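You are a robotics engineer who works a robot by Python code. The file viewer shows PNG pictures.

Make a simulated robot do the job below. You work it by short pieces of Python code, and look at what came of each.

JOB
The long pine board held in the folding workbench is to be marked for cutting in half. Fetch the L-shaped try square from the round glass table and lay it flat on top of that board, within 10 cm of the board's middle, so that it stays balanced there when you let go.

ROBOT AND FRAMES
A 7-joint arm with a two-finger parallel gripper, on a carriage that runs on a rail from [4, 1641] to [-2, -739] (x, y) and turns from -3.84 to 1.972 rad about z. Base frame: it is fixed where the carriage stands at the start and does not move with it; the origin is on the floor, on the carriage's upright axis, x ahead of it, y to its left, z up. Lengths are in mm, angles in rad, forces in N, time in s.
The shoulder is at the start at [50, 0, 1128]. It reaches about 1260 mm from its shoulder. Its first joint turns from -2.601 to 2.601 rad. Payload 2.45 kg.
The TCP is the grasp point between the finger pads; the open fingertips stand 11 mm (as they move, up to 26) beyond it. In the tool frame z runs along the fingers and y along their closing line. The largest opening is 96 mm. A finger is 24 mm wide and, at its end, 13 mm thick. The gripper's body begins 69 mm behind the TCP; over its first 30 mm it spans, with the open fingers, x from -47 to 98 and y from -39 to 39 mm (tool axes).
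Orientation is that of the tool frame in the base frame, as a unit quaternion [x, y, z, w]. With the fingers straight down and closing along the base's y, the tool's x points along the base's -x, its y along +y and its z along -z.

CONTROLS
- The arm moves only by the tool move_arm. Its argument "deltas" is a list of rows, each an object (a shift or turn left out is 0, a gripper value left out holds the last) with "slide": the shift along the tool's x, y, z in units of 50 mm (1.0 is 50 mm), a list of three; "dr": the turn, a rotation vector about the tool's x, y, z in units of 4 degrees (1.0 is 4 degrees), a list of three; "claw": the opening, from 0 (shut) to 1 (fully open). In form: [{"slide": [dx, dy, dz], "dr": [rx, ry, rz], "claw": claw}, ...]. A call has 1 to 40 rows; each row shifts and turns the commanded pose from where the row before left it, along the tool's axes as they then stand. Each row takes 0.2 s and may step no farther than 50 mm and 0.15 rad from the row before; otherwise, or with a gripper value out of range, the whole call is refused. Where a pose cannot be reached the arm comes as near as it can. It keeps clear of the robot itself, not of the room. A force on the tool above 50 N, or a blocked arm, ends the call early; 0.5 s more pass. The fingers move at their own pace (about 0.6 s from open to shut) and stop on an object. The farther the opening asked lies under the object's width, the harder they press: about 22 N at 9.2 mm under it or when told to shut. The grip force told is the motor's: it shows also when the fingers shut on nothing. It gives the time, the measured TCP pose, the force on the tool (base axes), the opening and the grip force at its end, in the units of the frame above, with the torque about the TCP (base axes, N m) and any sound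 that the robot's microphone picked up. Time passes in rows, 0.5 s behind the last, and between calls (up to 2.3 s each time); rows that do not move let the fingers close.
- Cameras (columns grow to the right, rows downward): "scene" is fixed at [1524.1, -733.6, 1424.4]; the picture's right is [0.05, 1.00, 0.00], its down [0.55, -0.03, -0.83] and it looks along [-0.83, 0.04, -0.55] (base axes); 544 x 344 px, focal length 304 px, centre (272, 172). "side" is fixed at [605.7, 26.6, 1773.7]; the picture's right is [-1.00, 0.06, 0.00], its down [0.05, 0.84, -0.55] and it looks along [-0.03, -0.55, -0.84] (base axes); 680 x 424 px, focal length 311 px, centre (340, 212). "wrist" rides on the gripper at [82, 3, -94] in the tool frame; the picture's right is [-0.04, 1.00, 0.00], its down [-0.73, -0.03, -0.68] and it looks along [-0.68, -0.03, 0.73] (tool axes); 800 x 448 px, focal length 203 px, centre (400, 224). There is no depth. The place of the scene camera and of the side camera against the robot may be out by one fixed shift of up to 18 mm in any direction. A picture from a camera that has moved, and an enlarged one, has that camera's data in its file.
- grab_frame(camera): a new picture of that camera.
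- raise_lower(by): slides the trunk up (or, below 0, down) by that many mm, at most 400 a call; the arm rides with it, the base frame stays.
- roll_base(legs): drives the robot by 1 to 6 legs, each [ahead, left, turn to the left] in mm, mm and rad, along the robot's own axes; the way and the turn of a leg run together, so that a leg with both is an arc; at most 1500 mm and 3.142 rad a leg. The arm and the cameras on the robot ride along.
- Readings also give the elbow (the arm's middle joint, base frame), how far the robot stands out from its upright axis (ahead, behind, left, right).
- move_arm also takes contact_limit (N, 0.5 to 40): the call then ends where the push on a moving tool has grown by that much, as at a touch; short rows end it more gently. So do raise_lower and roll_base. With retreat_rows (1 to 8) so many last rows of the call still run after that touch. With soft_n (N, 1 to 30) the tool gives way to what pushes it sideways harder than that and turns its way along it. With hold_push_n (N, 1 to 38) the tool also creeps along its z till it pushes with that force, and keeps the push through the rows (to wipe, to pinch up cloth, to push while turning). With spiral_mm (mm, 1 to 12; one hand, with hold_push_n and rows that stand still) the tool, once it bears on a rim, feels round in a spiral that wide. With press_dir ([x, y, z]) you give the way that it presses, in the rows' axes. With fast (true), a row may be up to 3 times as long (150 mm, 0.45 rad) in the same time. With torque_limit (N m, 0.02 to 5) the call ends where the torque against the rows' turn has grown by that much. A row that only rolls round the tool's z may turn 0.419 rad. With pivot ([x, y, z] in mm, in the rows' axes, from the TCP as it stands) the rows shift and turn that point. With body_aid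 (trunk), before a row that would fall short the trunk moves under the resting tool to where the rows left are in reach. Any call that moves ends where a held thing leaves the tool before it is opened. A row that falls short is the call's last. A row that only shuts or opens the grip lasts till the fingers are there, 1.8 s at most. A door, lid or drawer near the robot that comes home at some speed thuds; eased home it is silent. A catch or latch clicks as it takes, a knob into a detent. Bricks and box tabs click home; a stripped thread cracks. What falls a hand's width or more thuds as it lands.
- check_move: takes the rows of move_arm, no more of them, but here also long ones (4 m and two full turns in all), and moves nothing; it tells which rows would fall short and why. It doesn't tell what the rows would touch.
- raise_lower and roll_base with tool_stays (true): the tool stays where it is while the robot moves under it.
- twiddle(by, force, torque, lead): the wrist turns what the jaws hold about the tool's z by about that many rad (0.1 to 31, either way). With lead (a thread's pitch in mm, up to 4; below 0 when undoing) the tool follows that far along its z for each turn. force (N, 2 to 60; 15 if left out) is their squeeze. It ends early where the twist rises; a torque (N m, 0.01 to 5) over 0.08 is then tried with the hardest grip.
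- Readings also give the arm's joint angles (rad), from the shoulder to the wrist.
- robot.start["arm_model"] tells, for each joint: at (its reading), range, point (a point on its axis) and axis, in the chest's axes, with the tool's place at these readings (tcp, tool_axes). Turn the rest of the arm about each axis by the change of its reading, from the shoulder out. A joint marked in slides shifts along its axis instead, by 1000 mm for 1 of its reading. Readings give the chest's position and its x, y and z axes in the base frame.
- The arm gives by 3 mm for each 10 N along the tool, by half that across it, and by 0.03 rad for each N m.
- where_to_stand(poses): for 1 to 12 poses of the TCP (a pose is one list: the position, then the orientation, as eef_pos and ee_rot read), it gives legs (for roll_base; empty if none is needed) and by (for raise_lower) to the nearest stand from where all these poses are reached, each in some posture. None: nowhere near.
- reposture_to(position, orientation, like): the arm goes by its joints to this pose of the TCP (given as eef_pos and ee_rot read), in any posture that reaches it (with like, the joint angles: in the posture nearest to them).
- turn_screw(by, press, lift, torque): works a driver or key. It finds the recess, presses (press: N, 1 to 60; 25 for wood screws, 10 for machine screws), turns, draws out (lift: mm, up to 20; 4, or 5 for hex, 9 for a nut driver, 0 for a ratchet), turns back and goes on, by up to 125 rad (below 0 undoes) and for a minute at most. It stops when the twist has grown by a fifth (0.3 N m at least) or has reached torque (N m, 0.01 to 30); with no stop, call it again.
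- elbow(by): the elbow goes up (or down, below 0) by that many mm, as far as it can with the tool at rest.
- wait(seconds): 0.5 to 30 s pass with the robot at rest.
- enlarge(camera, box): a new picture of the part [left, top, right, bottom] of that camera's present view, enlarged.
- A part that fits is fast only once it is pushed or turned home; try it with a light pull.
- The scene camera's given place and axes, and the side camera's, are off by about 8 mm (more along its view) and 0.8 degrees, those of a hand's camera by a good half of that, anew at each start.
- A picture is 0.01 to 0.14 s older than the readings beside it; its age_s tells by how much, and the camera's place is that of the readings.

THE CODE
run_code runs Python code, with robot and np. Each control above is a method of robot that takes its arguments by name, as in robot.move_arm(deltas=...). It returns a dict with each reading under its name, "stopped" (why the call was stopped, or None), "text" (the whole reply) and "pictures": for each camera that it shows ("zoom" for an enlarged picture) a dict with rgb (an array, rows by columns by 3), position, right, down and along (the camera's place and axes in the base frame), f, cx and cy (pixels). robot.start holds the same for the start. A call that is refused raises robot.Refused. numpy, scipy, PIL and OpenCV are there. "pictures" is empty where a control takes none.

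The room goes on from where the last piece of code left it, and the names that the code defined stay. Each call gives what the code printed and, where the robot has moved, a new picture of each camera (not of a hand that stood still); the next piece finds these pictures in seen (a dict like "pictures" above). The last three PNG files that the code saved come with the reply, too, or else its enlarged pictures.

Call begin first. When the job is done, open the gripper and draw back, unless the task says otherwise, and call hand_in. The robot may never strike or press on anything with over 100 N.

Request:
begin()

```text
The code runs in /workdir/runs/start0.
clock: 0.0
eef_pos: [94.4, -568.9, 1047.0]
ee_rot: [-0.001, 1.0, 0.001, -0.001]
force: [0.1, 0.7, -0.4]
torque: [-0.02, 0.02, 0.01]
width: 96.1
grasp_force: 0.0
joint angles: [1.494, 1.805, 0.063, 0.063, 0.0, -1.805, -1.494]
elbow: [85.9, -469.8, 1241.2]
trunk travel left (down, up): [-633.0, 77.0]
robot x, y, heading: [-2.2, 0.2, -0.003]
stands out: [218.0, 267.0, 1851.0, 950.0]
chest position: [0.3, 0.0, 1127.0]
chest axes: [[1.0, 0.0, 0.0], [0.0, 1.0, 0.0], [0.0, 0.0, 1.0]]
at 0 s; pictures: scene, wrist, side
```

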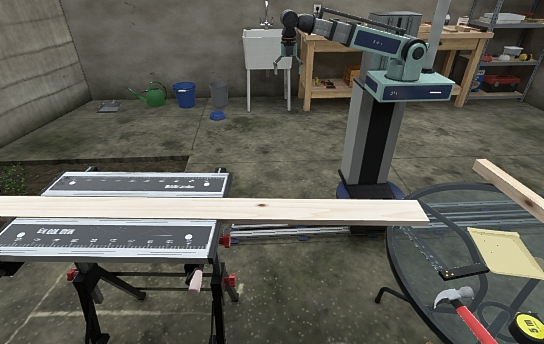

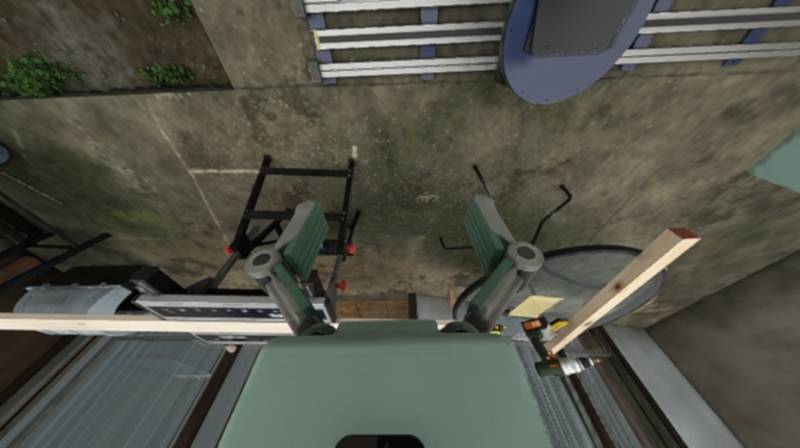

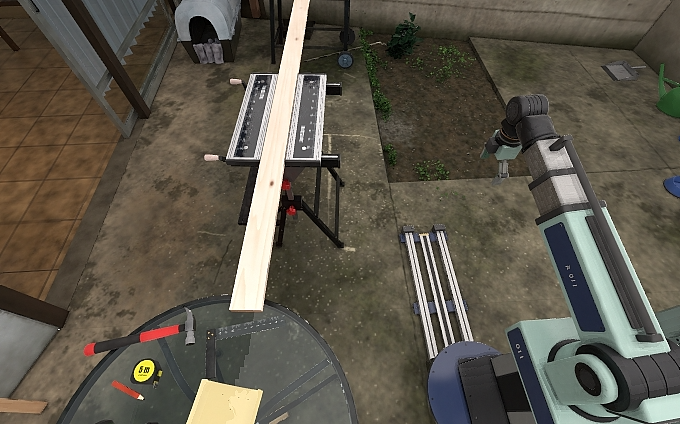

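```python
import json
print({k:v for k,v in robot.start.items() if k not in('pictures','text')})
for k,p in robot.start['pictures'].items():
    print(k,{a:b for a,b in p.items() if a!='rgb'}, p['rgb'].shape)
from PIL import Image
r=robot.enlarge(camera='side',box=[150,280,330,400]); Z1=r['pictures']['zoom']; print({a:b for a,b in Z1.items() if a!='rgb'},Z1['rgb'].shape)
r=robot.enlarge(camera='scene',box=[384,190,544,330]); Z2=r['pictures']['zoom']; print({a:b for a,b in Z2.items() if a!='rgb'},Z2['rgb'].shape)
r=robot.enlarge(camera='side',box=[180,0,400,200]); Z3=r['pictures']['zoom']; print({a:b for a,b in Z3.items() if a!='rgb'},Z3['rgb'].shape)
```

```text
{'stopped': None, 'clock': 0.0, 'eef_pos': [94.4, -568.9, 1047.0], 'ee_rot': [-0.001, 1.0, 0.001, -0.001], 'force': [0.1, 0.7, -0.4], 'torque': [-0.02, 0.02, 0.01], 'width': 96.1, 'grasp_force': 0.0, 'joint angles': [1.494, 1.805, 0.063, 0.063, 0.0, -1.805, -1.494], 'elbow': [85.9, -469.8, 1241.2], 'trunk travel left (down, up)': [-633.0, 77.0], 'robot x, y, heading': [-2.2, 0.2, -0.003], 'stands out': [218.0, 267.0, 1851.0, 950.0], 'chest position': [0.3, 0.0, 1127.0], 'chest axes': [[1.0, 0.0, 0.0], [0.0, 1.0, 0.0], [0.0, 0.0, 1.0]], 'arm_model': {'at': [1.49383, 1.80537, 0.06336, 0.06336, 0.0, -1.80537, -1.49383], 'range': [[-2.56563, 2.56563], [0.66323, 2.40855], [0.0, 0.29671], [0.0, 0.29671], [-2.86234, 2.86234], [-2.00713, 2.00713], [-3.00197, 3.00197]], 'point': [[50.0, 0.0, -130.0], [50.0, 0.0, 0.0], [80.2, -391.2, 93.8], [86.4, -472.0, 113.1], [86.4, -472.0, 113.1], [93.9, -569.0, 136.4], [93.9, -569.0, 71.4]], 'axis': [[0.0, 0.0, -1.0], [-0.997, -0.0769, 0.0], [0.0748, -0.9697, 0.2325], [0.0748, -0.9697, 0.2325], [0.0748, -0.9697, 0.2325], [-0.997, -0.0769, 0.0], [0.0, 0.0, -1.0]], 'slides': [False, False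, True, True, False, False, False], 'tcp': [93.9, -569.0, -80.2], 'tool_axes': [[-1.0, 0.0, 0.0], [0.0, 1.0, 0.0], [0.0, 0.0, -1.0]]}}
scene {'position': array([1524.1, -733.6, 1424.4]), 'right': array([0.0493, 0.9988, 0.    ]), 'down': array([ 0.5495, -0.0271, -0.835 ]), 'along': array([-0.834 ,  0.0411, -0.5502]), 'f': 303.7, 'cx': 272.0, 'cy': 172.0, 'age_s': 0.079} (344, 544, 3)
wrist {'position': array([  13.2, -564.2, 1141. ]), 'right': array([4.140e-02, 9.991e-01, 7.000e-04]), 'down': array([ 0.7334, -0.031 ,  0.679 ]), 'along': array([ 0.6785, -0.0276, -0.7341]), 'f': 203.2, 'cx': 400.0, 'cy': 224.0, 'age_s': 0.038} (448, 800, 3)
side {'position': array([ 605.7,   26.6, 1773.7]), 'right': array([-0.9984,  0.0573,  0.    ]), 'down': array([ 0.048 ,  0.8354, -0.5475]), 'along': array([-0.0314, -0.5466, -0.8368]), 'f': 311.3, 'cx': 340.0, 'cy': 212.0, 'age_s': 0.067} (424, 680, 3)
{'position': array([ 605.7,   26.6, 1773.7]), 'right': array([-0.9984,  0.0573,  0.    ]), 'down': array([ 0.048 ,  0.8354, -0.5475]), 'along': array([-0.0314, -0.5466, -0.8368]), 'f': 1100.0, 'cx': 693.3, 'cy': -240.3, 'age_s': 0.067} (424, 680, 3)
{'position': array([1524.1, -733.6, 1424.4]), 'right': array([0.0493, 0.9988, 0.    ]), 'down': array([ 0.5495, -0.0271, -0.835 ]), 'along': array([-0.834 ,  0.0411, -0.5502]), 'f': 746.3, 'cx': -124.3, 'cy': -44.2, 'age_s': 0.079} (344, 544, 3)
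{'position': array([ 605.7,   26.6, 1773.7]), 'right': array([-0.9984,  0.0573,  0.    ]), 'down': array([ 0.048 ,  0.8354, -0.5475]), 'along': array([-0.0314, -0.5466, -0.8368]), 'f': 660.0, 'cx': 446.0, 'cy': 449.4, 'age_s': 0.067} (424, 680, 3)
at 0 s; pictures: 002_zoom.png, 003_zoom.png, 004_zoom.png
```

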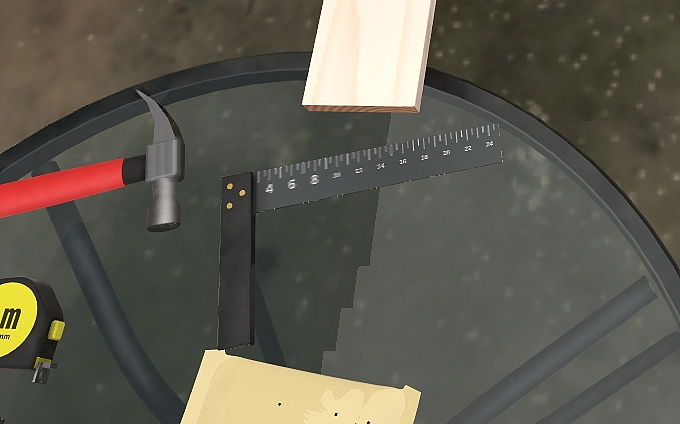

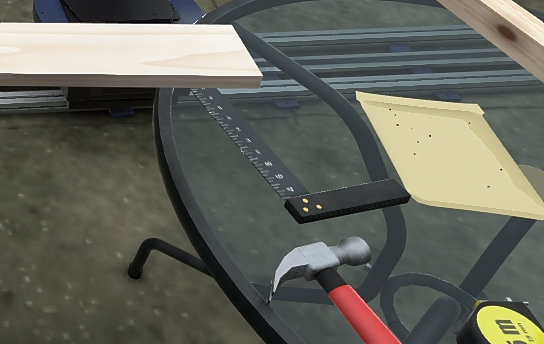

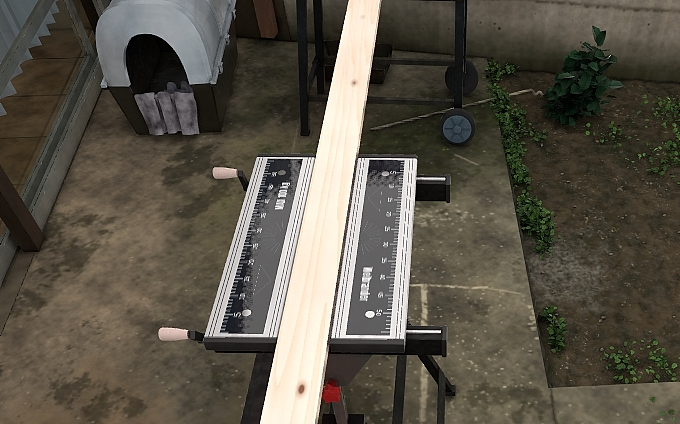

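```python
from scipy.spatial.transform import Rotation as R
def ray(p,u,v):
    d=np.array(p['along'])+np.array(p['right'])*(u-p['cx'])/p['f']+np.array(p['down'])*(v-p['cy'])/p['f']
    return np.array(p['position'],float),d/np.linalg.norm(d)
def tri(*obs):
    A=np.zeros((3,3));b=np.zeros(3);rs=[]
    for p,u,v in obs:
        o,d=ray(p,u,v);M=np.eye(3)-np.outer(d,d);A+=M;b+=M@o;rs.append((o,M))
    x=np.linalg.solve(A,b)
    return x.round(1),[round(float(np.linalg.norm(M@(x-o))),1) for o,M in rs]
def onz(p,u,v,z):
    o,d=ray(p,u,v);return (o+d*(z-o[2])/d[2]).round(1)
def proj(p,x):
    d=np.array(x,float)-p['position'];z=d@p['along']
    return np.array([p['cx']+p['f']*(d@p['right'])/z,p['cy']+p['f']*(d@p['down'])/z]).round(1)
print('board corner +x',tri((Z1,303,105),(Z2,262,74)))
print('board corner -x',tri((Z1,418,107),(Z2,232,25)))
print('stock outer',tri((Z1,224,174),(Z2,300,217)))
print('stock outer2',tri((Z1,251,172),(Z2,286,200)))
print('stock end',tri((Z1,219,345),(Z2,408,196)))
print('stock end2',tri((Z1,252,345),(Z2,396,178)))
print('rivets',tri((Z1,229.5,186),(Z2,306,209)),tri((Z1,242,192.5),(Z2,304,200.5)),tri((Z1,229.5,205.5),(Z2,319,206.5)))
S0=robot.start['pictures']
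Image.fromarray(S0['wrist']['rgb']).resize((1600,896),Image.LANCZOS).save('w.png')
Image.fromarray(S0['scene']['rgb']).resize((1632,1032),Image.LANCZOS).save('s.png')
Image.fromarray(S0['side']['rgb']).resize((1360,848),Image.LANCZOS).save('d.png')
```

```text
board corner +x (array([ 913.9, -258.5,  843.9]), [5.3, 5.3])
board corner -x (array([ 819.6, -251.1,  840.1]), [3.6, 3.6])
stock outer (array([1017.7, -233.7,  726.1]), [3.7, 3.7])
stock outer2 (array([ 993.5, -235.3,  724. ]), [4.7, 4.7])
stock end (array([996.5, -94.5, 726.3]), [4.8, 4.8])
stock end2 (array([969.7, -92.3, 725.6]), [3.7, 3.7])
rivets (array([1009.6, -222.7,  728.4]), [4.2, 4.2]) (array([ 997.5, -217.2,  726.9]), [4.9, 4.9]) (array([1006.8, -205.9,  728. ]), [4.3, 4.3])
at 0 s; pictures: w.png, s.png, d.png
```

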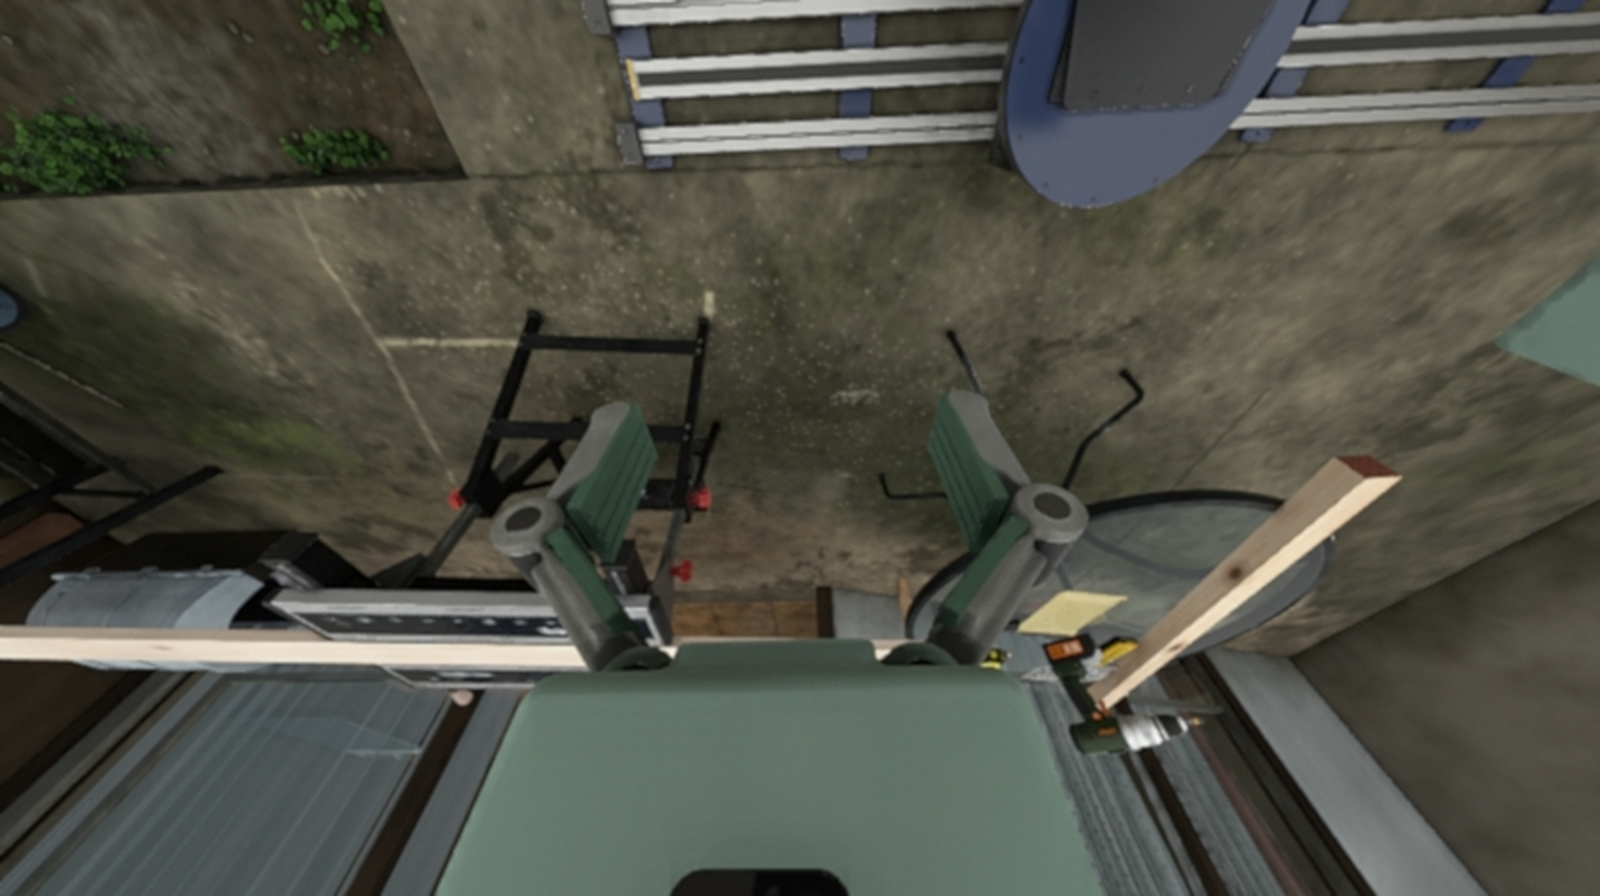

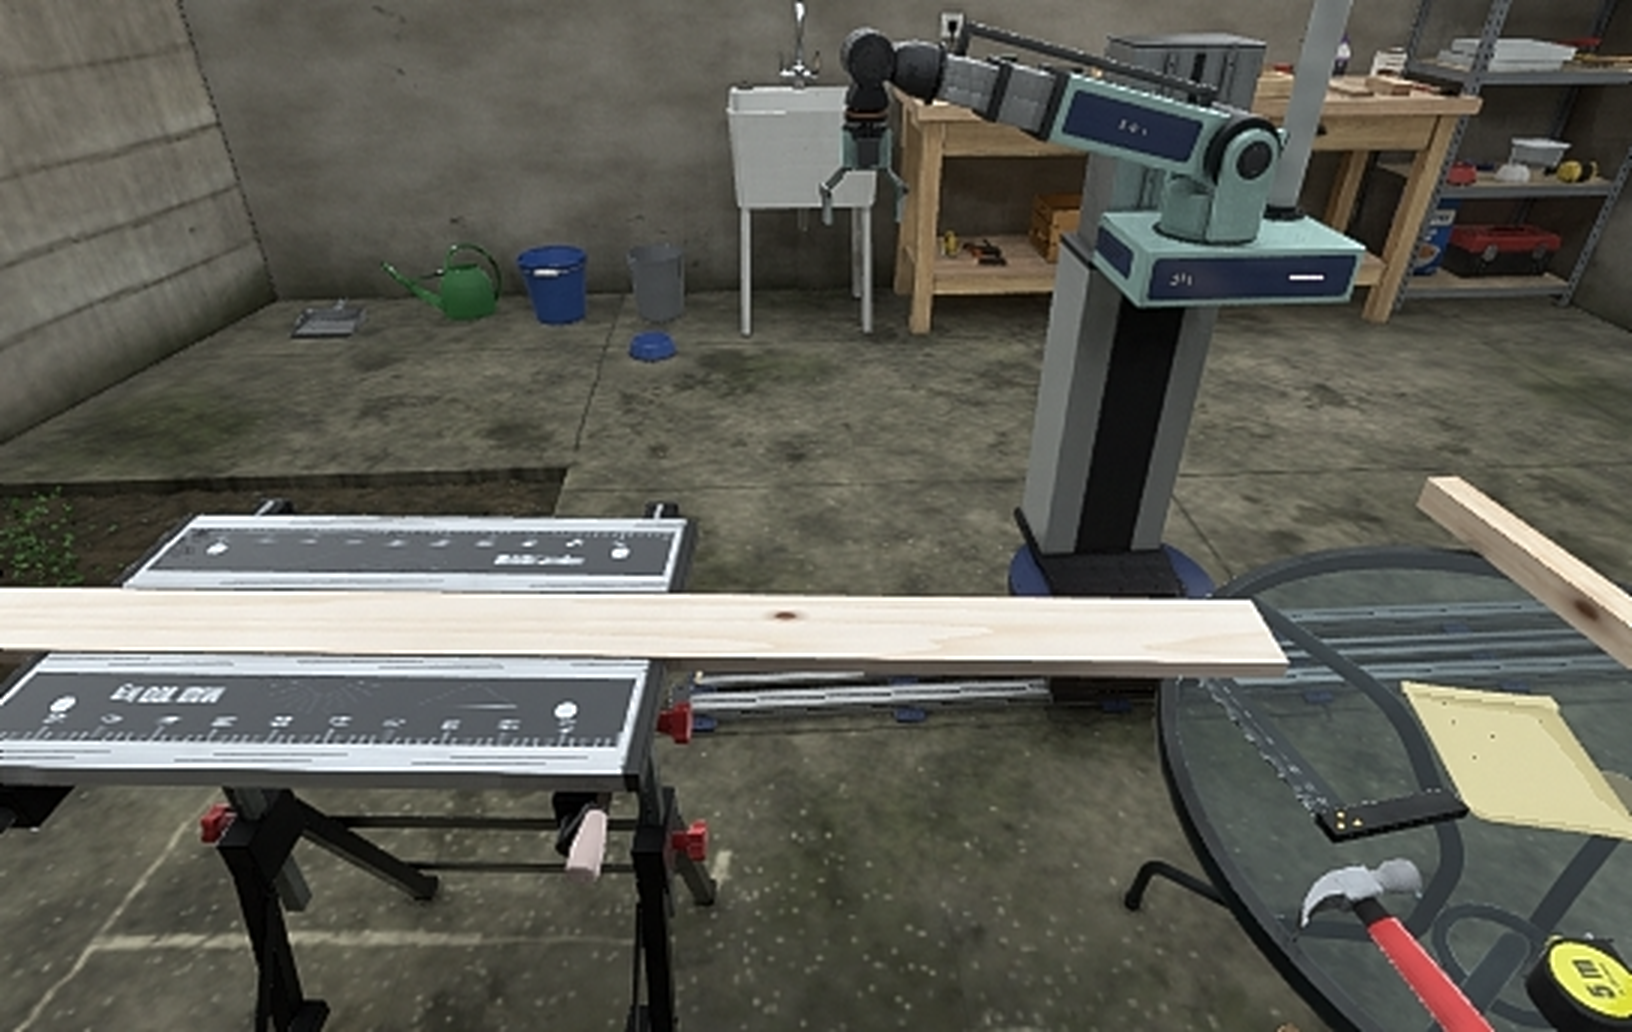

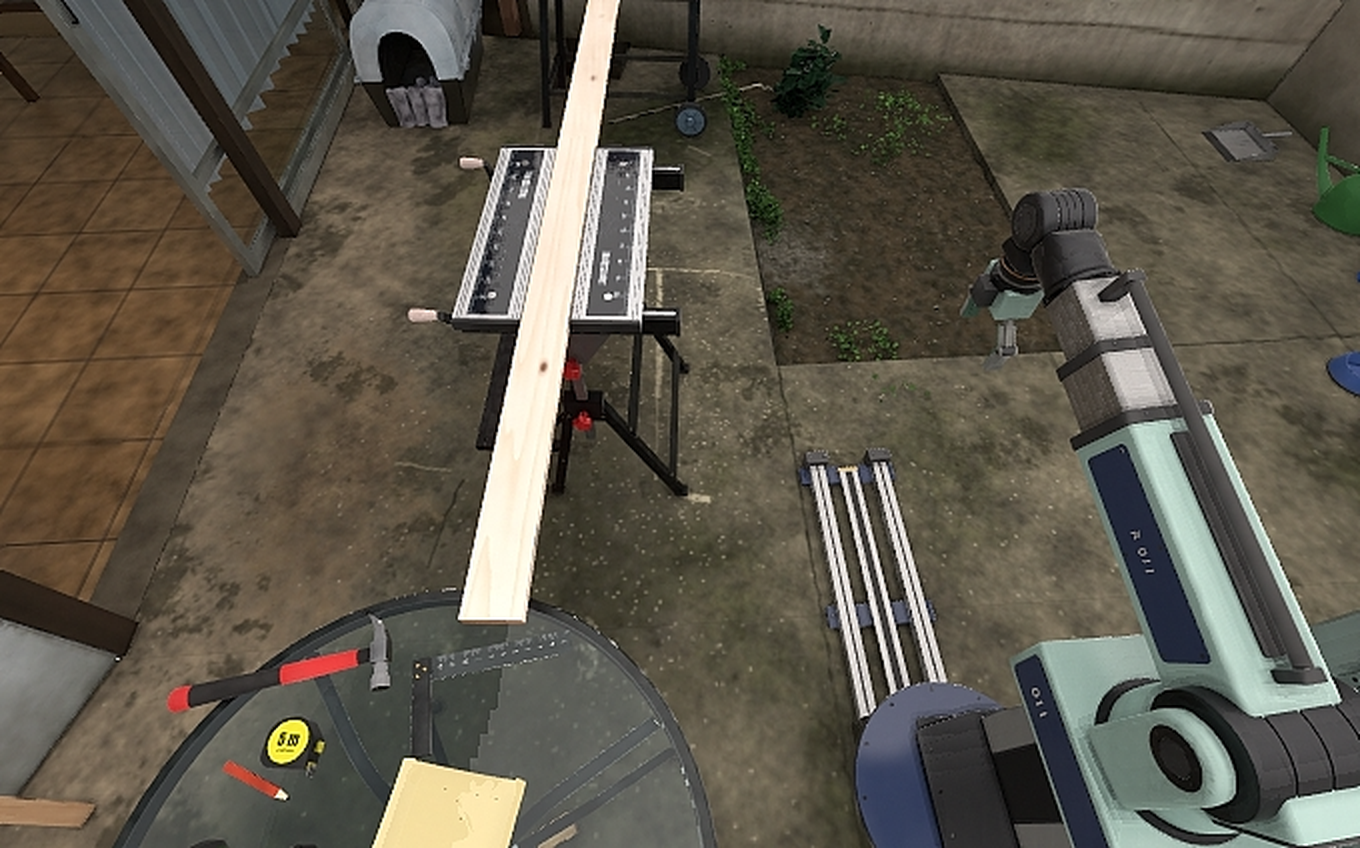

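```python
ST={'r':robot.start}
def upd(r):
    ST['r']=r
    print({k:r.get(k) for k in ('stopped','eef_pos','ee_rot','force','torque','width','grasp_force','joint angles','robot x, y, heading','trunk travel left (down, up)')})
    return r
def cur():
    r=ST['r'];return np.array(r['eef_pos'],float),R.from_quat(r['ee_rot'])
DOWN=R.from_quat([0,1,0,0])
def ori(yaw_deg,tilt_deg=0):
    # yaw about base z; tilt about tool y
    return R.from_euler('z',yaw_deg,degrees=True)*DOWN*R.from_euler('y',tilt_deg,degrees=True)
def mkrows(p0,R0,p1,R1,step=40,astep=0.12,claw=None):
    p1=np.array(p1,float)
    rv=(R0.inv()*R1).as_rotvec()
    n=int(max(1,np.ceil(np.linalg.norm(p1-p0)/step),np.ceil(np.linalg.norm(rv)/astep)))
    rows=[];Rc=R0
    for i in range(n):
        row={'slide':(Rc.inv().apply((p1-p0)/n)/50).tolist(),'dr':(np.degrees(rv/n)/4).tolist()}
        if claw is not None: row['claw']=claw
        rows.append(row);Rc=Rc*R.from_rotvec(rv/n)
    return rows
def go(p1,R1=None,step=40,astep=0.12,claw=None,check=False,**kw):
    p0,R0=cur()
    if R1 is None:R1=R0
    rows=mkrows(p0,R0,p1,R1,step,astep,claw)
    if check:
        r=robot.check_move(deltas=rows);print(r['text']);return r
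    for i in range(0,len(rows),40):
        r=upd(robot.move_arm(deltas=rows[i:i+40],**kw))
        if r['stopped']:print(r['text']);break
    return r
print(onz(Z1,499,123,718),onz(Z1,502,162,718),onz(Z1,256,171,718),onz(Z1,256,212,718))
for uv in [(292.5,0),(309.5,0),(259,160),(285,160),(230,308.5),(263,309)]: print(uv,onz(S0['side'],*uv,842))
r=upd(robot.roll_base(legs=[[0,-700,0]])); print(r['text'])
p,_=cur()
go(p+[250,-100,150],ori(-45),check=True)
```

```text
[ 772.5 -264.7  718. ] [ 768.4 -229.   718. ] [ 994.4 -233.9  718. ] [ 988.7 -198.   718. ]
(292.5, 0) [  782.9 -2231.2   842. ]
(309.5, 0) [  673.4 -2224.9   842. ]
(259, 160) [ 881.2 -849.7  842. ]
(285, 160) [ 776.9 -843.8  842. ]
(230, 308.5) [ 917.  -258.4  842. ]
(263, 309) [ 818.9 -251.3  842. ]
{'stopped': None, 'eef_pos': [92.4, -1282.0, 1047.4], 'ee_rot': [-0.001, 1.0, 0.001, -0.001], 'force': [0.4, 0.0, 0.8], 'torque': [-0.02, -0.01, 0.01], 'width': 96.1, 'grasp_force': 0.1, 'joint angles': [1.494, 1.805, 0.063, 0.063, 0.0, -1.806, -1.494], 'robot x, y, heading': [-2.9, -710.2, -0.004], 'trunk travel left (down, up)': [-633.0, 77.0]}
clock: 4.0
eef_pos: [92.4, -1282.0, 1047.4]
ee_rot: [-0.001, 1.0, 0.001, -0.001]
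force: [0.4, 0.0, 0.8]
torque: [-0.02, -0.01, 0.01]
width: 96.1
grasp_force: 0.1
joint angles: [1.494, 1.805, 0.063, 0.063, 0.0, -1.806, -1.494]
elbow: [84.5, -1186.6, 1244.4]
trunk travel left (down, up): [-633.0, 77.0]
robot x, y, heading: [-2.9, -710.2, -0.004]
stands out: [219.0, 267.0, 2564.0, 638.0]
chest position: [-1.7, -713.7, 1127.7]
chest axes: [[1.0, 0.0, 0.0], [0.0, 1.0, -0.0001], [0.0, 0.0001, 1.0]]
every row is in reach
at 4 s; pictures: scene, wrist, side
```

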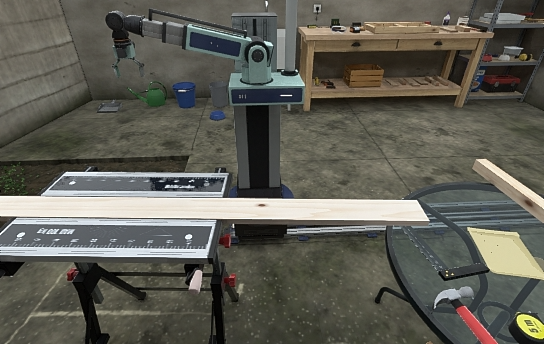

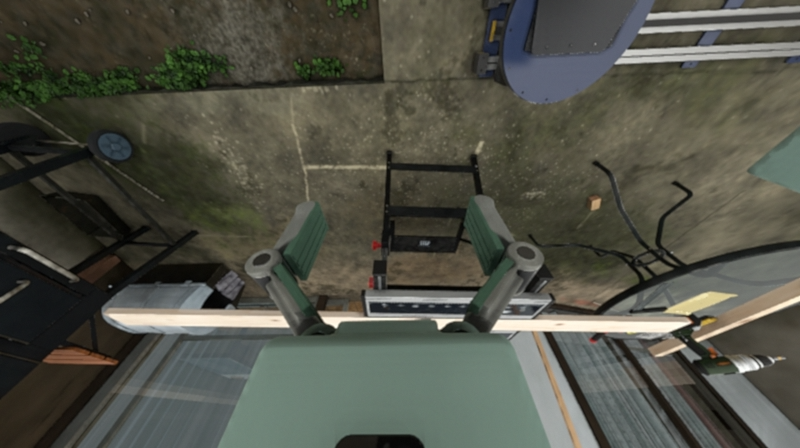

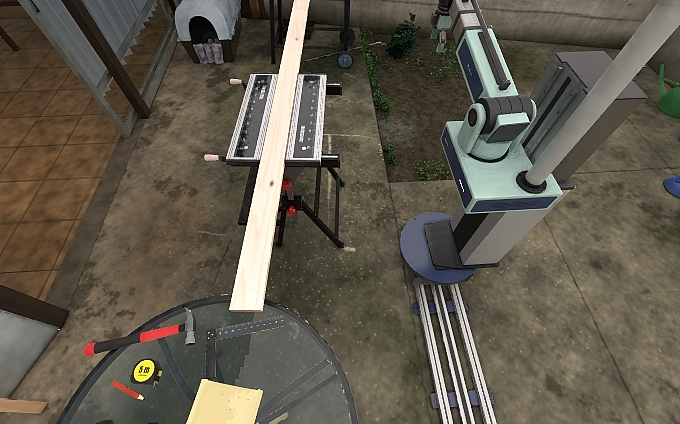

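```python
W1=seen['wrist']
def info(p): print({a:b for a,b in p.items() if a!='rgb'},p['rgb'].shape)
def zoom(cam,box):
    z=robot.enlarge(camera=cam,box=box)['pictures']['zoom'];info(z);return z
A1=zoom('wrist',[70,270,230,360])
A2=zoom('wrist',[600,270,760,360])
p,_=cur()
go([350,-1550,1300],ori(-45,0),check=True)
r=go([350,-1550,1300],ori(-45,0))
```

```text
{'position': array([   11.6, -1277.6,  1142. ]), 'right': array([ 3.890e-02,  9.992e-01, -9.000e-04]), 'down': array([ 0.7341, -0.028 ,  0.6785]), 'along': array([ 0.678 , -0.027 , -0.7346]), 'f': 1011.5, 'cx': 1644.4, 'cy': -229.0, 'age_s': 0.019} (448, 800, 3)
{'position': array([   11.6, -1277.6,  1142. ]), 'right': array([ 3.890e-02,  9.992e-01, -9.000e-04]), 'down': array([ 0.7341, -0.028 ,  0.6785]), 'along': array([ 0.678 , -0.027 , -0.7346]), 'f': 1011.5, 'cx': -993.8, 'cy': -229.0, 'age_s': 0.019} (448, 800, 3)
every row is in reach
{'stopped': None, 'eef_pos': [347.9, -1553.8, 1301.2], 'ee_rot': [0.383, 0.924, 0.0, -0.002], 'force': [0.8, -0.3, 0.1], 'torque': [0.0, 0.0, 0.01], 'width': 96.1, 'grasp_force': 0.1, 'joint angles': [1.227, 1.983, 0.257, 0.257, -0.003, -1.986, -0.442], 'robot x, y, heading': [-2.9, -710.6, -0.004], 'trunk travel left (down, up)': [-633.0, 77.0]}
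at 7 s; pictures: scene, wrist, side, 008_zoom.png, 009_zoom.png
```

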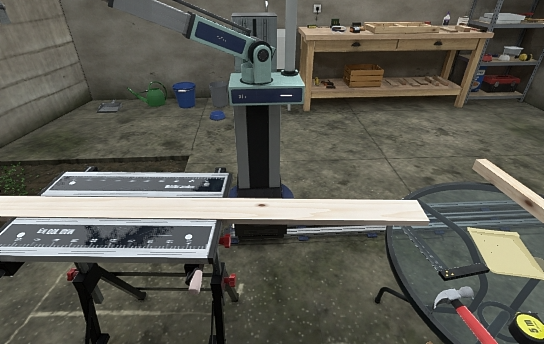

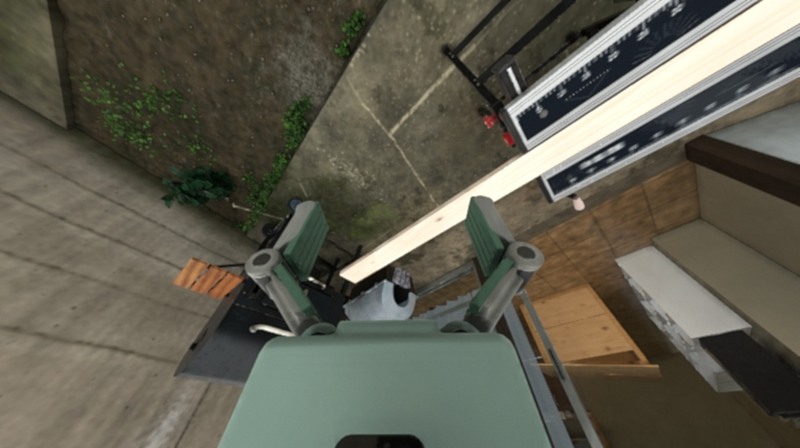

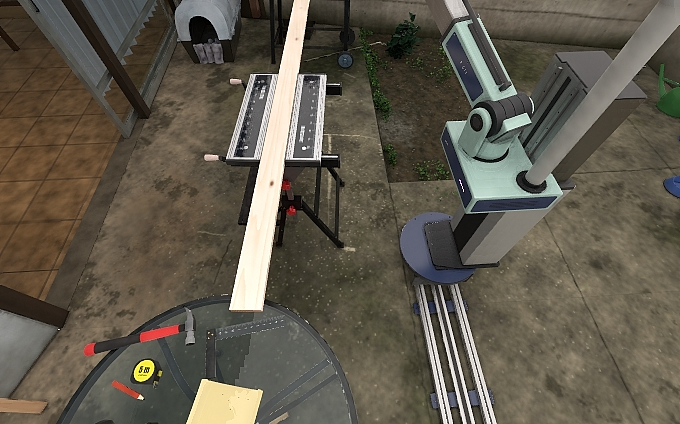

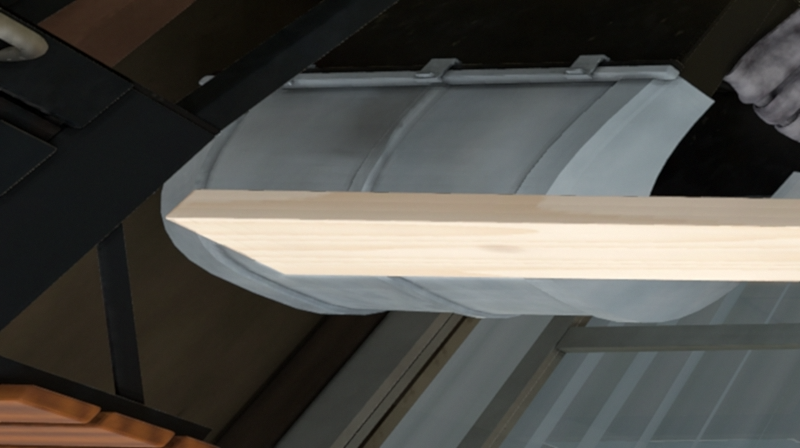

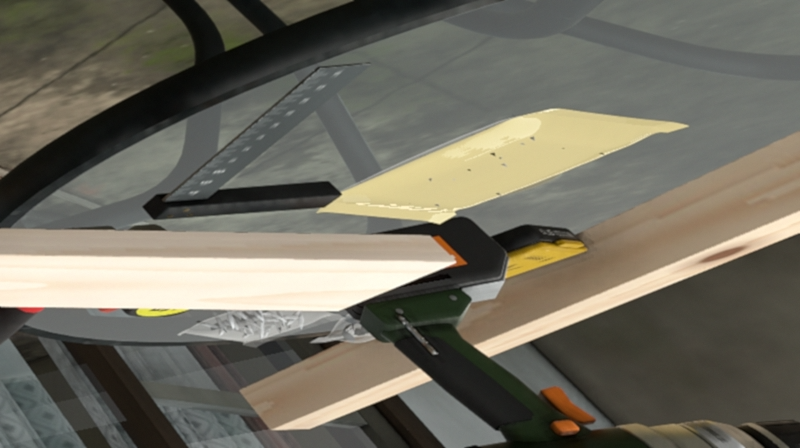

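```python
W2=seen['wrist']
B1=zoom('wrist',[310,200,470,290])
B2=zoom('wrist',[460,90,660,210])
print('A far -x',onz(A1,166,217,842),'far +x',onz(A1,285,274,842))
print('A near -x',onz(A2,457,263,842),'near +x',onz(A2,345,310,842))
print(tri((A2,457,263),(Z1,418,107),(Z2,232,25)),tri((A2,345,310),(Z1,303,105),(Z2,262,74)))
```

```text
{'position': array([  295.5, -1492.5,  1396.7]), 'right': array([ 0.7362,  0.6767, -0.0011]), 'down': array([ 0.4988, -0.5415,  0.6768]), 'along': array([ 0.4574, -0.4988, -0.7362]), 'f': 1011.5, 'cx': 449.8, 'cy': 119.5, 'age_s': 0.048} (448, 800, 3)
{'position': array([  295.5, -1492.5,  1396.7]), 'right': array([ 0.7362,  0.6767, -0.0011]), 'down': array([ 0.4988, -0.5415,  0.6768]), 'along': array([ 0.4574, -0.4988, -0.7362]), 'f': 758.6, 'cx': -197.3, 'cy': 500.3, 'age_s': 0.048} (448, 800, 3)
A far -x [  664.5 -2314.    842. ] far +x [  762.2 -2326.    842. ]
A near -x [ 817.9 -248.3  842. ] near +x [ 910. -251.  842.]
(array([ 818.7, -250.2,  841.2]), [2.1, 3.7, 4.0]) (array([ 911.1, -256.2,  843. ]), [4.3, 6.4, 5.6])
at 7 s; pictures: 013_zoom.png, 014_zoom.png
```

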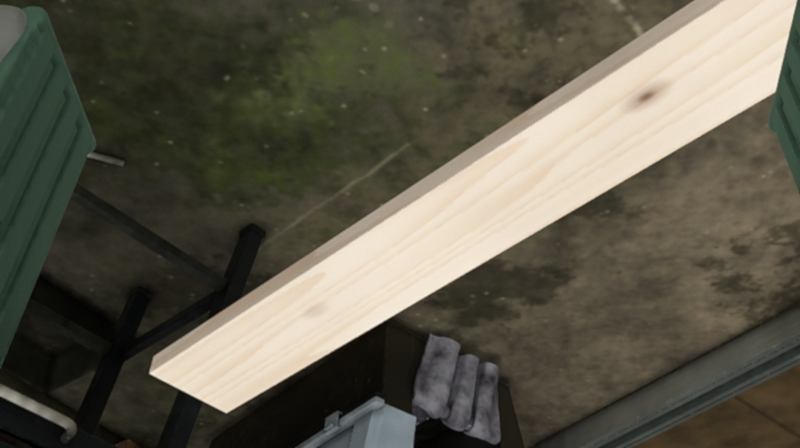

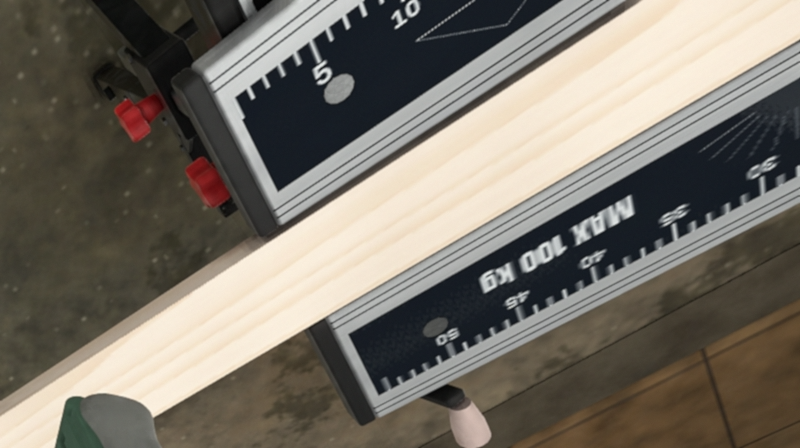

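```python
print(onz(B1,150,373,842),onz(B1,227,412,842))
print(tri((A1,166,217),(B1,150,373)),tri((A1,285,274),(B1,227,412)))
# knots: far knot
print('knot',tri((B1,647,96),(Z3,353.5,82)), 'knot2',tri((B1,314,310),(A1,500,248)))
print('holes',tri((B2,339,89),(Z3,385,173)),tri((B2,435,326),(Z3,281,172.5)))
print('edge pts',[onz(B2,*uv,842) for uv in [(270,240),(320,320),(640,0),(800,40)]])
Z4=zoom('scene',[0,150,260,310])
```

```text
[  652.3 -2310.5   842. ] [  746.7 -2318.5   842. ]
(array([  649.5, -2296.3,   849. ]), [3.5, 3.5]) (array([  741.5, -2302.4,   850.4]), [3.3, 3.3])
knot (array([  744.5, -1761.6,   834.8]), [7.2, 7.2]) knot2 (array([  704.4, -2110.8,   849.5]), [3.8, 3.8])
holes (array([  662.1, -1355.4,   837.8]), [7.4, 7.4]) (array([  906.2, -1374.2,   835.1]), [6.4, 6.4])
edge pts [array([  718.9, -1433.1,   842. ]), array([  815. , -1436.1,   842. ]), array([  736.4, -1208.9,   842. ]), array([  837.8, -1145. ,   842. ])]
{'position': array([1524.1, -733.6, 1424.4]), 'right': array([0.0493, 0.9988, 0.    ]), 'down': array([ 0.5495, -0.0271, -0.835 ]), 'along': array([-0.834 ,  0.0411, -0.5502]), 'f': 635.5, 'cx': 569.1, 'cy': 50.6, 'age_s': 0.056} (344, 544, 3)
at 7 s; pictures: 015_zoom.png
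```

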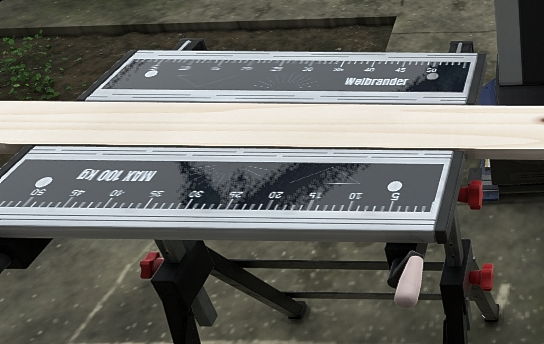

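```python
MID=np.array([781.,-1280.])
r=go([600,-1100,1280],ori(-45))
r=go([720,-750,1250],ori(-45))
r=upd(robot.roll_base(legs=[[0,560,0]]))
go([850,-150,1150],ori(0),check=True)
r=go([850,-150,1150],ori(0))
```

```text
{'stopped': None, 'eef_pos': [456.8, -1360.2, 1289.4], 'ee_rot': [0.384, 0.923, -0.007, 0.009], 'force': [-0.2, -0.9, -0.3], 'torque': [0.0, 0.02, -0.01], 'width': 96.1, 'grasp_force': 0.1, 'joint angles': [1.007, 2.032, 0.194, 0.194, 0.0, -2.011, -0.22], 'robot x, y, heading': [-2.9, -710.6, -0.004], 'trunk travel left (down, up)': [-633.0, 77.0]}
{'stopped': None, 'eef_pos': [486.1, -1288.2, 1281.3], 'ee_rot': [0.382, 0.924, -0.011, 0.018], 'force': [-0.2, 0.8, 0.2], 'torque': [0.05, 0.02, 0.02], 'width': 96.1, 'grasp_force': 0.0, 'joint angles': [0.92, 2.049, 0.171, 0.171, 0.0, -2.007, -0.134], 'robot x, y, heading': [-2.9, -710.6, -0.004], 'trunk travel left (down, up)': [-633.0, 77.0]}
{'stopped': None, 'eef_pos': [487.8, -725.5, 1280.9], 'ee_rot': [0.382, 0.924, -0.01, 0.019], 'force': [-0.5, 0.0, 0.3], 'torque': [-0.02, -0.04, 0.04], 'width': 96.1, 'grasp_force': 0.1, 'joint angles': [0.92, 2.049, 0.171, 0.171, 0.002, -2.009, -0.133], 'robot x, y, heading': [0.7, -156.8, 0.007], 'trunk travel left (down, up)': [-633.0, 77.0]}
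every row is in reach
{'stopped': None, 'eef_pos': [847.9, -147.8, 1149.9], 'ee_rot': [-0.002, 1.0, 0.0, 0.0], 'force': [-0.7, -0.1, 0.4], 'torque': [-0.03, -0.02, 0.04], 'width': 96.1, 'grasp_force': 0.1, 'joint angles': [-0.003, 1.862, 0.187, 0.187, 0.0, -1.861, 0.003], 'robot x, y, heading': [0.7, -156.4, 0.007], 'trunk travel left (down, up)': [-633.0, 77.0]}
at 17 s; pictures: scene, wrist, side
```

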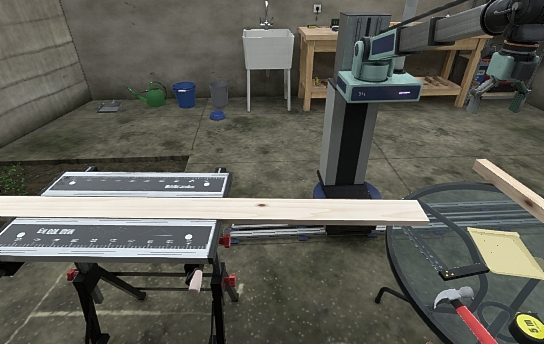

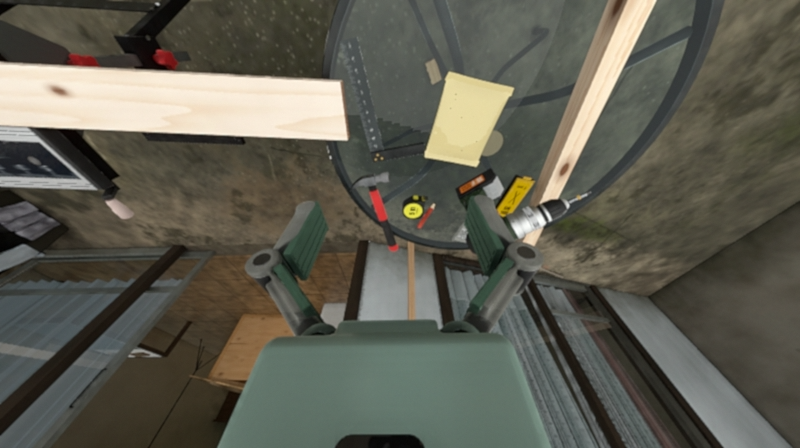

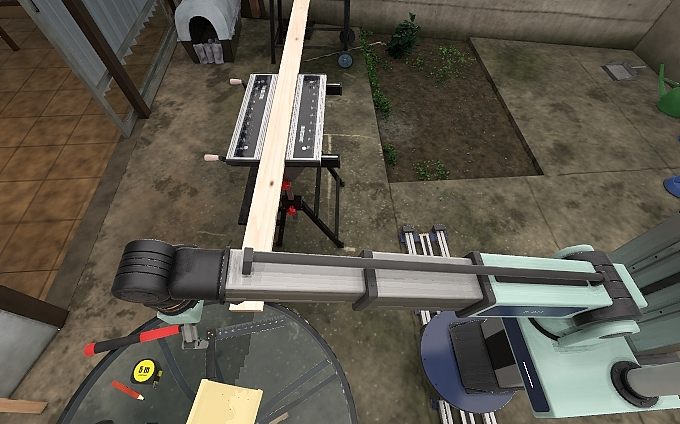

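```python
W3=seen['wrist']
C1=zoom('wrist',[270,25,530,190])
go([985,-130,960],ori(-82),check=True)
r=go([985,-130,960],ori(-82))
```

```text
{'position': array([ 767.1, -144.7, 1243.6]), 'right': array([3.640e-02, 9.993e-01, 3.000e-04]), 'down': array([ 0.734 , -0.0269,  0.6785]), 'along': array([ 0.6781, -0.0244, -0.7346]), 'f': 551.7, 'cx': 400.0, 'cy': 540.3, 'age_s': 0.032} (448, 800, 3)
every row is in reach
{'stopped': None, 'eef_pos': [987.7, -133.3, 960.9], 'ee_rot': [0.657, 0.754, 0.001, 0.0], 'force': [-0.1, 0.4, 0.6], 'torque': [0.05, -0.03, 0.03], 'width': 96.1, 'grasp_force': 0.1, 'joint angles': [-0.019, 1.623, 0.239, 0.239, 0.002, -1.623, 1.456], 'robot x, y, heading': [0.7, -156.4, 0.007], 'trunk travel left (down, up)': [-633.0, 77.0]}
at 20 s; pictures: scene, wrist, side, 022_zoom.png
```

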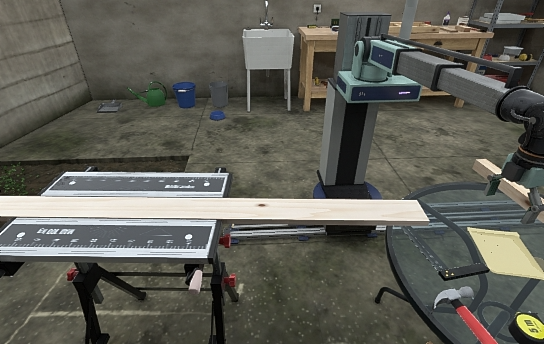

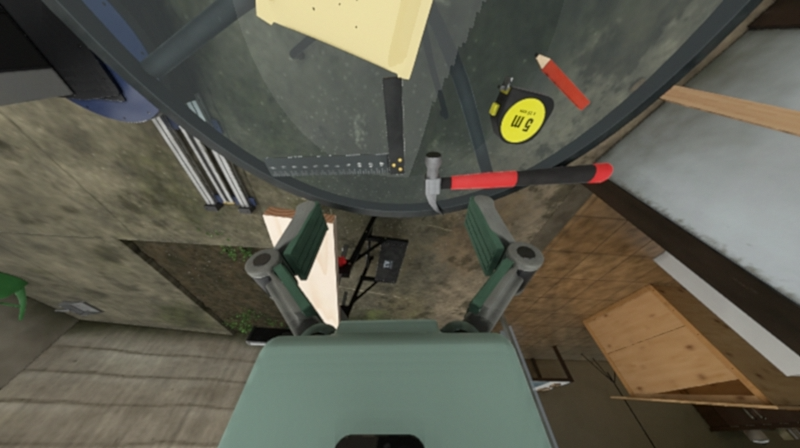

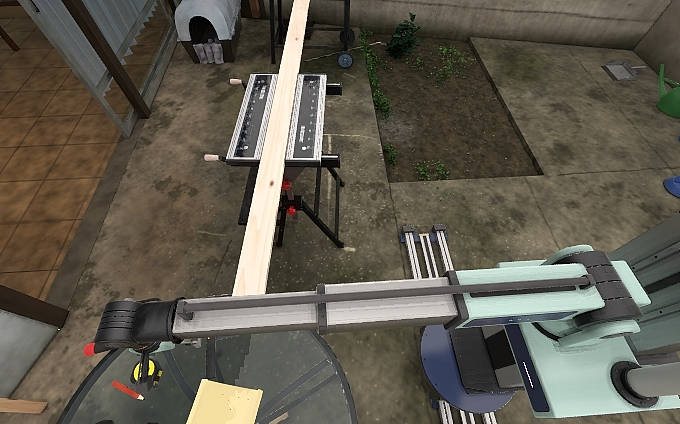

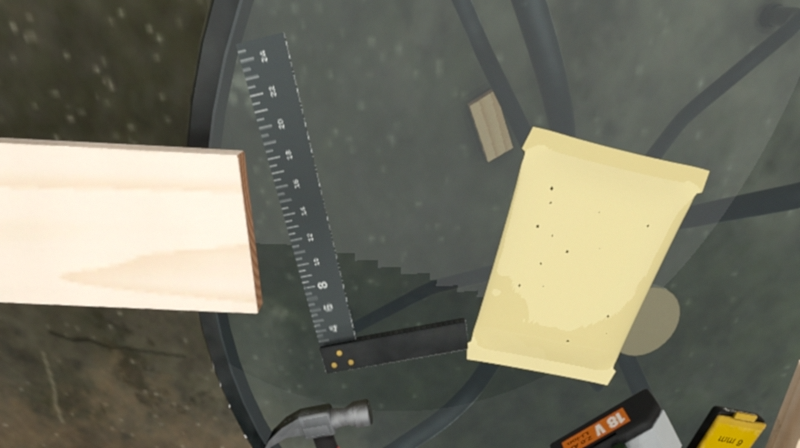

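```python
W4=seen['wrist']
D1=zoom('wrist',[290,60,510,184])
D2=zoom('wrist',[250,130,450,242])
D3=zoom('scene',[420,235,510,292])
```

```text
{'position': array([ 979.2,  -49.5, 1056.5]), 'right': array([0.9953, 0.0961, 0.0027]), 'down': array([ 0.0688, -0.732 ,  0.6778]), 'along': array([ 0.0671, -0.6745, -0.7352]), 'f': 734.1, 'cx': 400.0, 'cy': 592.5, 'age_s': 0.034} (448, 800, 3)
{'position': array([ 979.2,  -49.5, 1056.5]), 'right': array([0.9953, 0.0961, 0.0027]), 'down': array([ 0.0688, -0.732 ,  0.6778]), 'along': array([ 0.0671, -0.6745, -0.7352]), 'f': 812.8, 'cx': 600.0, 'cy': 376.0, 'age_s': 0.034} (448, 800, 3)
{'position': array([1524.1, -733.6, 1424.4]), 'right': array([0.0493, 0.9988, 0.    ]), 'down': array([ 0.5495, -0.0271, -0.835 ]), 'along': array([-0.834 ,  0.0411, -0.5502]), 'f': 1833.1, 'cx': -892.8, 'cy': -380.2, 'age_s': 0.075} (344, 544, 3)
at 20 s; pictures: 026_zoom.png, 027_zoom.png, 028_zoom.png
```

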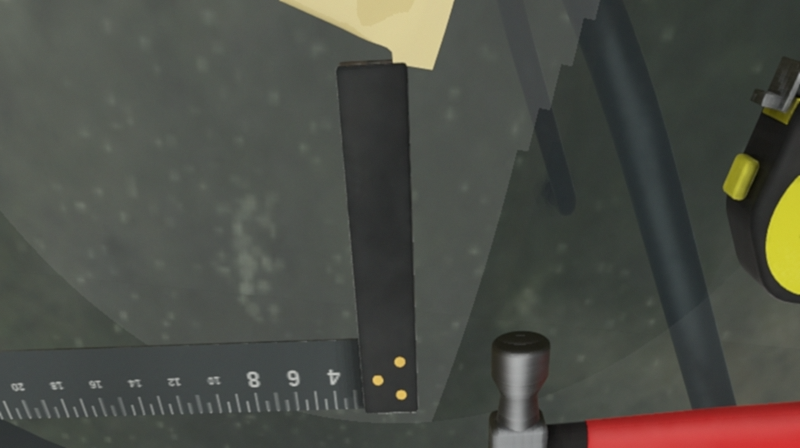

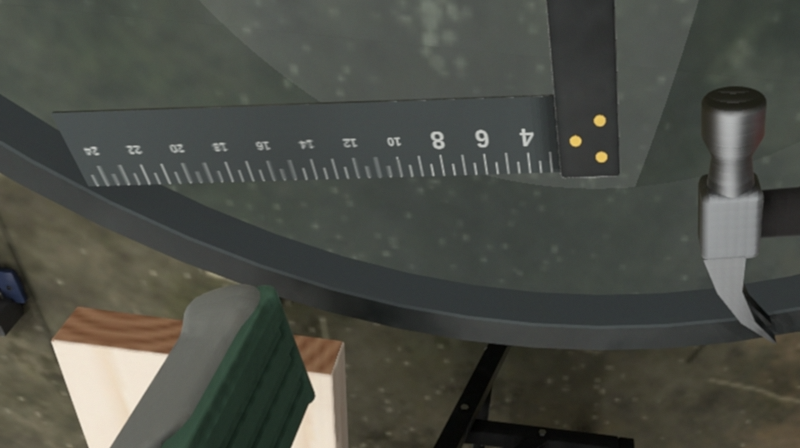

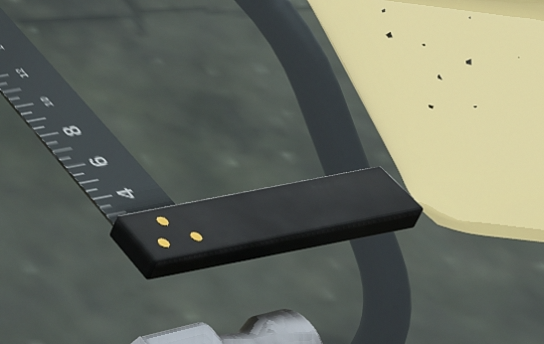

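```python
print('rivet outer',tri((D1,401,395),(C1,334,365.5)),tri((D1,401,395),(C1,334,365.5),(D3,163.5,243),(Z1,229.5,186)))
print('rivet mid',tri((D1,377.5,380.5),(C1,339.5,353.5)),tri((D1,377.5,380.5),(C1,339.5,353.5),(D3,162.5,221),(Z1,242,192.5)))
print('rivet 3',tri((D1,399.5,362),(C1,351,362.5)),tri((D1,399.5,362),(C1,351,362.5),(D3,196,237),(Z1,229.5,205.5)))
print('tip in',tri((D2,53,112),(C1,285,33),(A2,368,63)),'tip out',tri((D2,92,186),(C1,237,45),(A2,317,66)))
for z in (724,728):
    print(z,[onz(D1,*uv,z) for uv in [(337,68),(407,65),(417,411),(365,412)]])
print('board end',tri((D2,53,340),(C1,238,153)),tri((D2,333,372),(C1,257,313)), 'bottom',tri((D2,77,307),(C1,245,149)))
print('hammer face',tri((D1,521,338),(C1,367,413)))
```

```text
rivet outer (array([ 997.7, -214.4,  743.4]), [2.2, 2.2]) (array([1005.3, -220.7,  727.2]), [8.1, 2.9, 4.2, 7.2])
rivet mid (array([ 986.1, -207.9,  743.7]), [2.1, 2.1]) (array([ 993.2, -214.2,  727.1]), [8.1, 3.2, 4.5, 7.1])
rivet 3 (array([ 995.3, -197.9,  743.9]), [2.1, 2.1]) (array([1002.7, -203.8,  727.1]), [7.9, 3.1, 4.3, 7.0])
tip in (array([ 762.3, -228.1,  713.4]), [6.1, 3.8, 4.4]) tip out (array([ 766.9, -263.8,  712.8]), [5.9, 4.2, 3.8])
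724 [array([960.8, -93. , 724. ]), array([986.6, -89.7, 724. ]), array([1006.1, -230.5,  724. ]), array([ 980.2, -233.5,  724. ])]
728 [array([961. , -92.5, 728. ]), array([986.5, -89.2, 728. ]), array([1005.8, -228.3,  728. ]), array([ 980.2, -231.3,  728. ])]
board end (array([ 816. , -241.2,  849.5]), [0.9, 0.9]) (array([ 907.5, -248.7,  849.5]), [2.4, 2.4]) bottom (array([ 816.3, -240.6,  832.5]), [1.0, 1.0])
hammer face (array([1050.2, -185.8,  739. ]), [4.4, 4.4])
at 20 s; pictures: none, as the robot has not moved
```

```python
r=go([984.5,-169.5,880],ori(-82.2),claw=0.56,step=30)
W5=robot.grab_frame(camera='wrist')['pictures']['wrist']
E1=zoom('wrist',[290,60,510,250])
r=go([984.5,-169.5,790],ori(-82.2),step=20,contact_limit=8)
E2=zoom('wrist',[270,60,530,260])
E3=zoom('scene',[400,200,530,300])
```

```text
{'stopped': None, 'eef_pos': [982.0, -167.2, 880.7], 'ee_rot': [0.657, 0.754, 0.001, -0.001], 'force': [-0.9, -0.1, -0.1], 'torque': [-0.05, -0.04, 0.01], 'width': 53.3, 'grasp_force': 0.0, 'joint angles': [0.019, 1.538, 0.237, 0.237, 0.003, -1.538, 1.417], 'robot x, y, heading': [0.7, -156.4, 0.007], 'trunk travel left (down, up)': [-633.0, 77.0]}
{'position': array([975.2, -85.4, 974.7]), 'right': array([9.954e-01, 9.580e-02, 9.000e-04]), 'down': array([ 0.07  , -0.7334,  0.6762]), 'along': array([ 0.0654, -0.673 , -0.7368]), 'f': 479.1, 'cx': 400.0, 'cy': 386.7, 'age_s': 0.046} (448, 800, 3)
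{'stopped': None, 'eef_pos': [983.5, -168.1, 790.5], 'ee_rot': [0.657, 0.754, 0.001, 0.0], 'force': [0.2, -0.3, 0.7], 'torque': [0.01, 0.02, 0.03], 'width': 53.3, 'grasp_force': 0.0, 'joint angles': [0.019, 1.442, 0.243, 0.243, 0.002, -1.443, 1.417], 'robot x, y, heading': [0.7, -156.4, 0.007], 'trunk travel left (down, up)': [-633.0, 77.0]}
{'position': array([977.1, -86.6, 884. ]), 'right': array([9.954e-01, 9.610e-02, 5.000e-04]), 'down': array([ 0.0705, -0.7332,  0.6763]), 'along': array([ 0.0654, -0.6732, -0.7366]), 'f': 455.2, 'cx': 400.0, 'cy': 367.4, 'age_s': 0.043} (448, 800, 3)
{'position': array([1524.1, -733.6, 1424.4]), 'right': array([0.0493, 0.9988, 0.    ]), 'down': array([ 0.5495, -0.0271, -0.835 ]), 'along': array([-0.834 ,  0.0411, -0.5502]), 'f': 1044.9, 'cx': -391.7, 'cy': -96.3, 'age_s': 0.084} (344, 544, 3)
at 26 s; pictures: scene, wrist, side, 031_zoom.png, 033_zoom.png, 034_zoom.png
```

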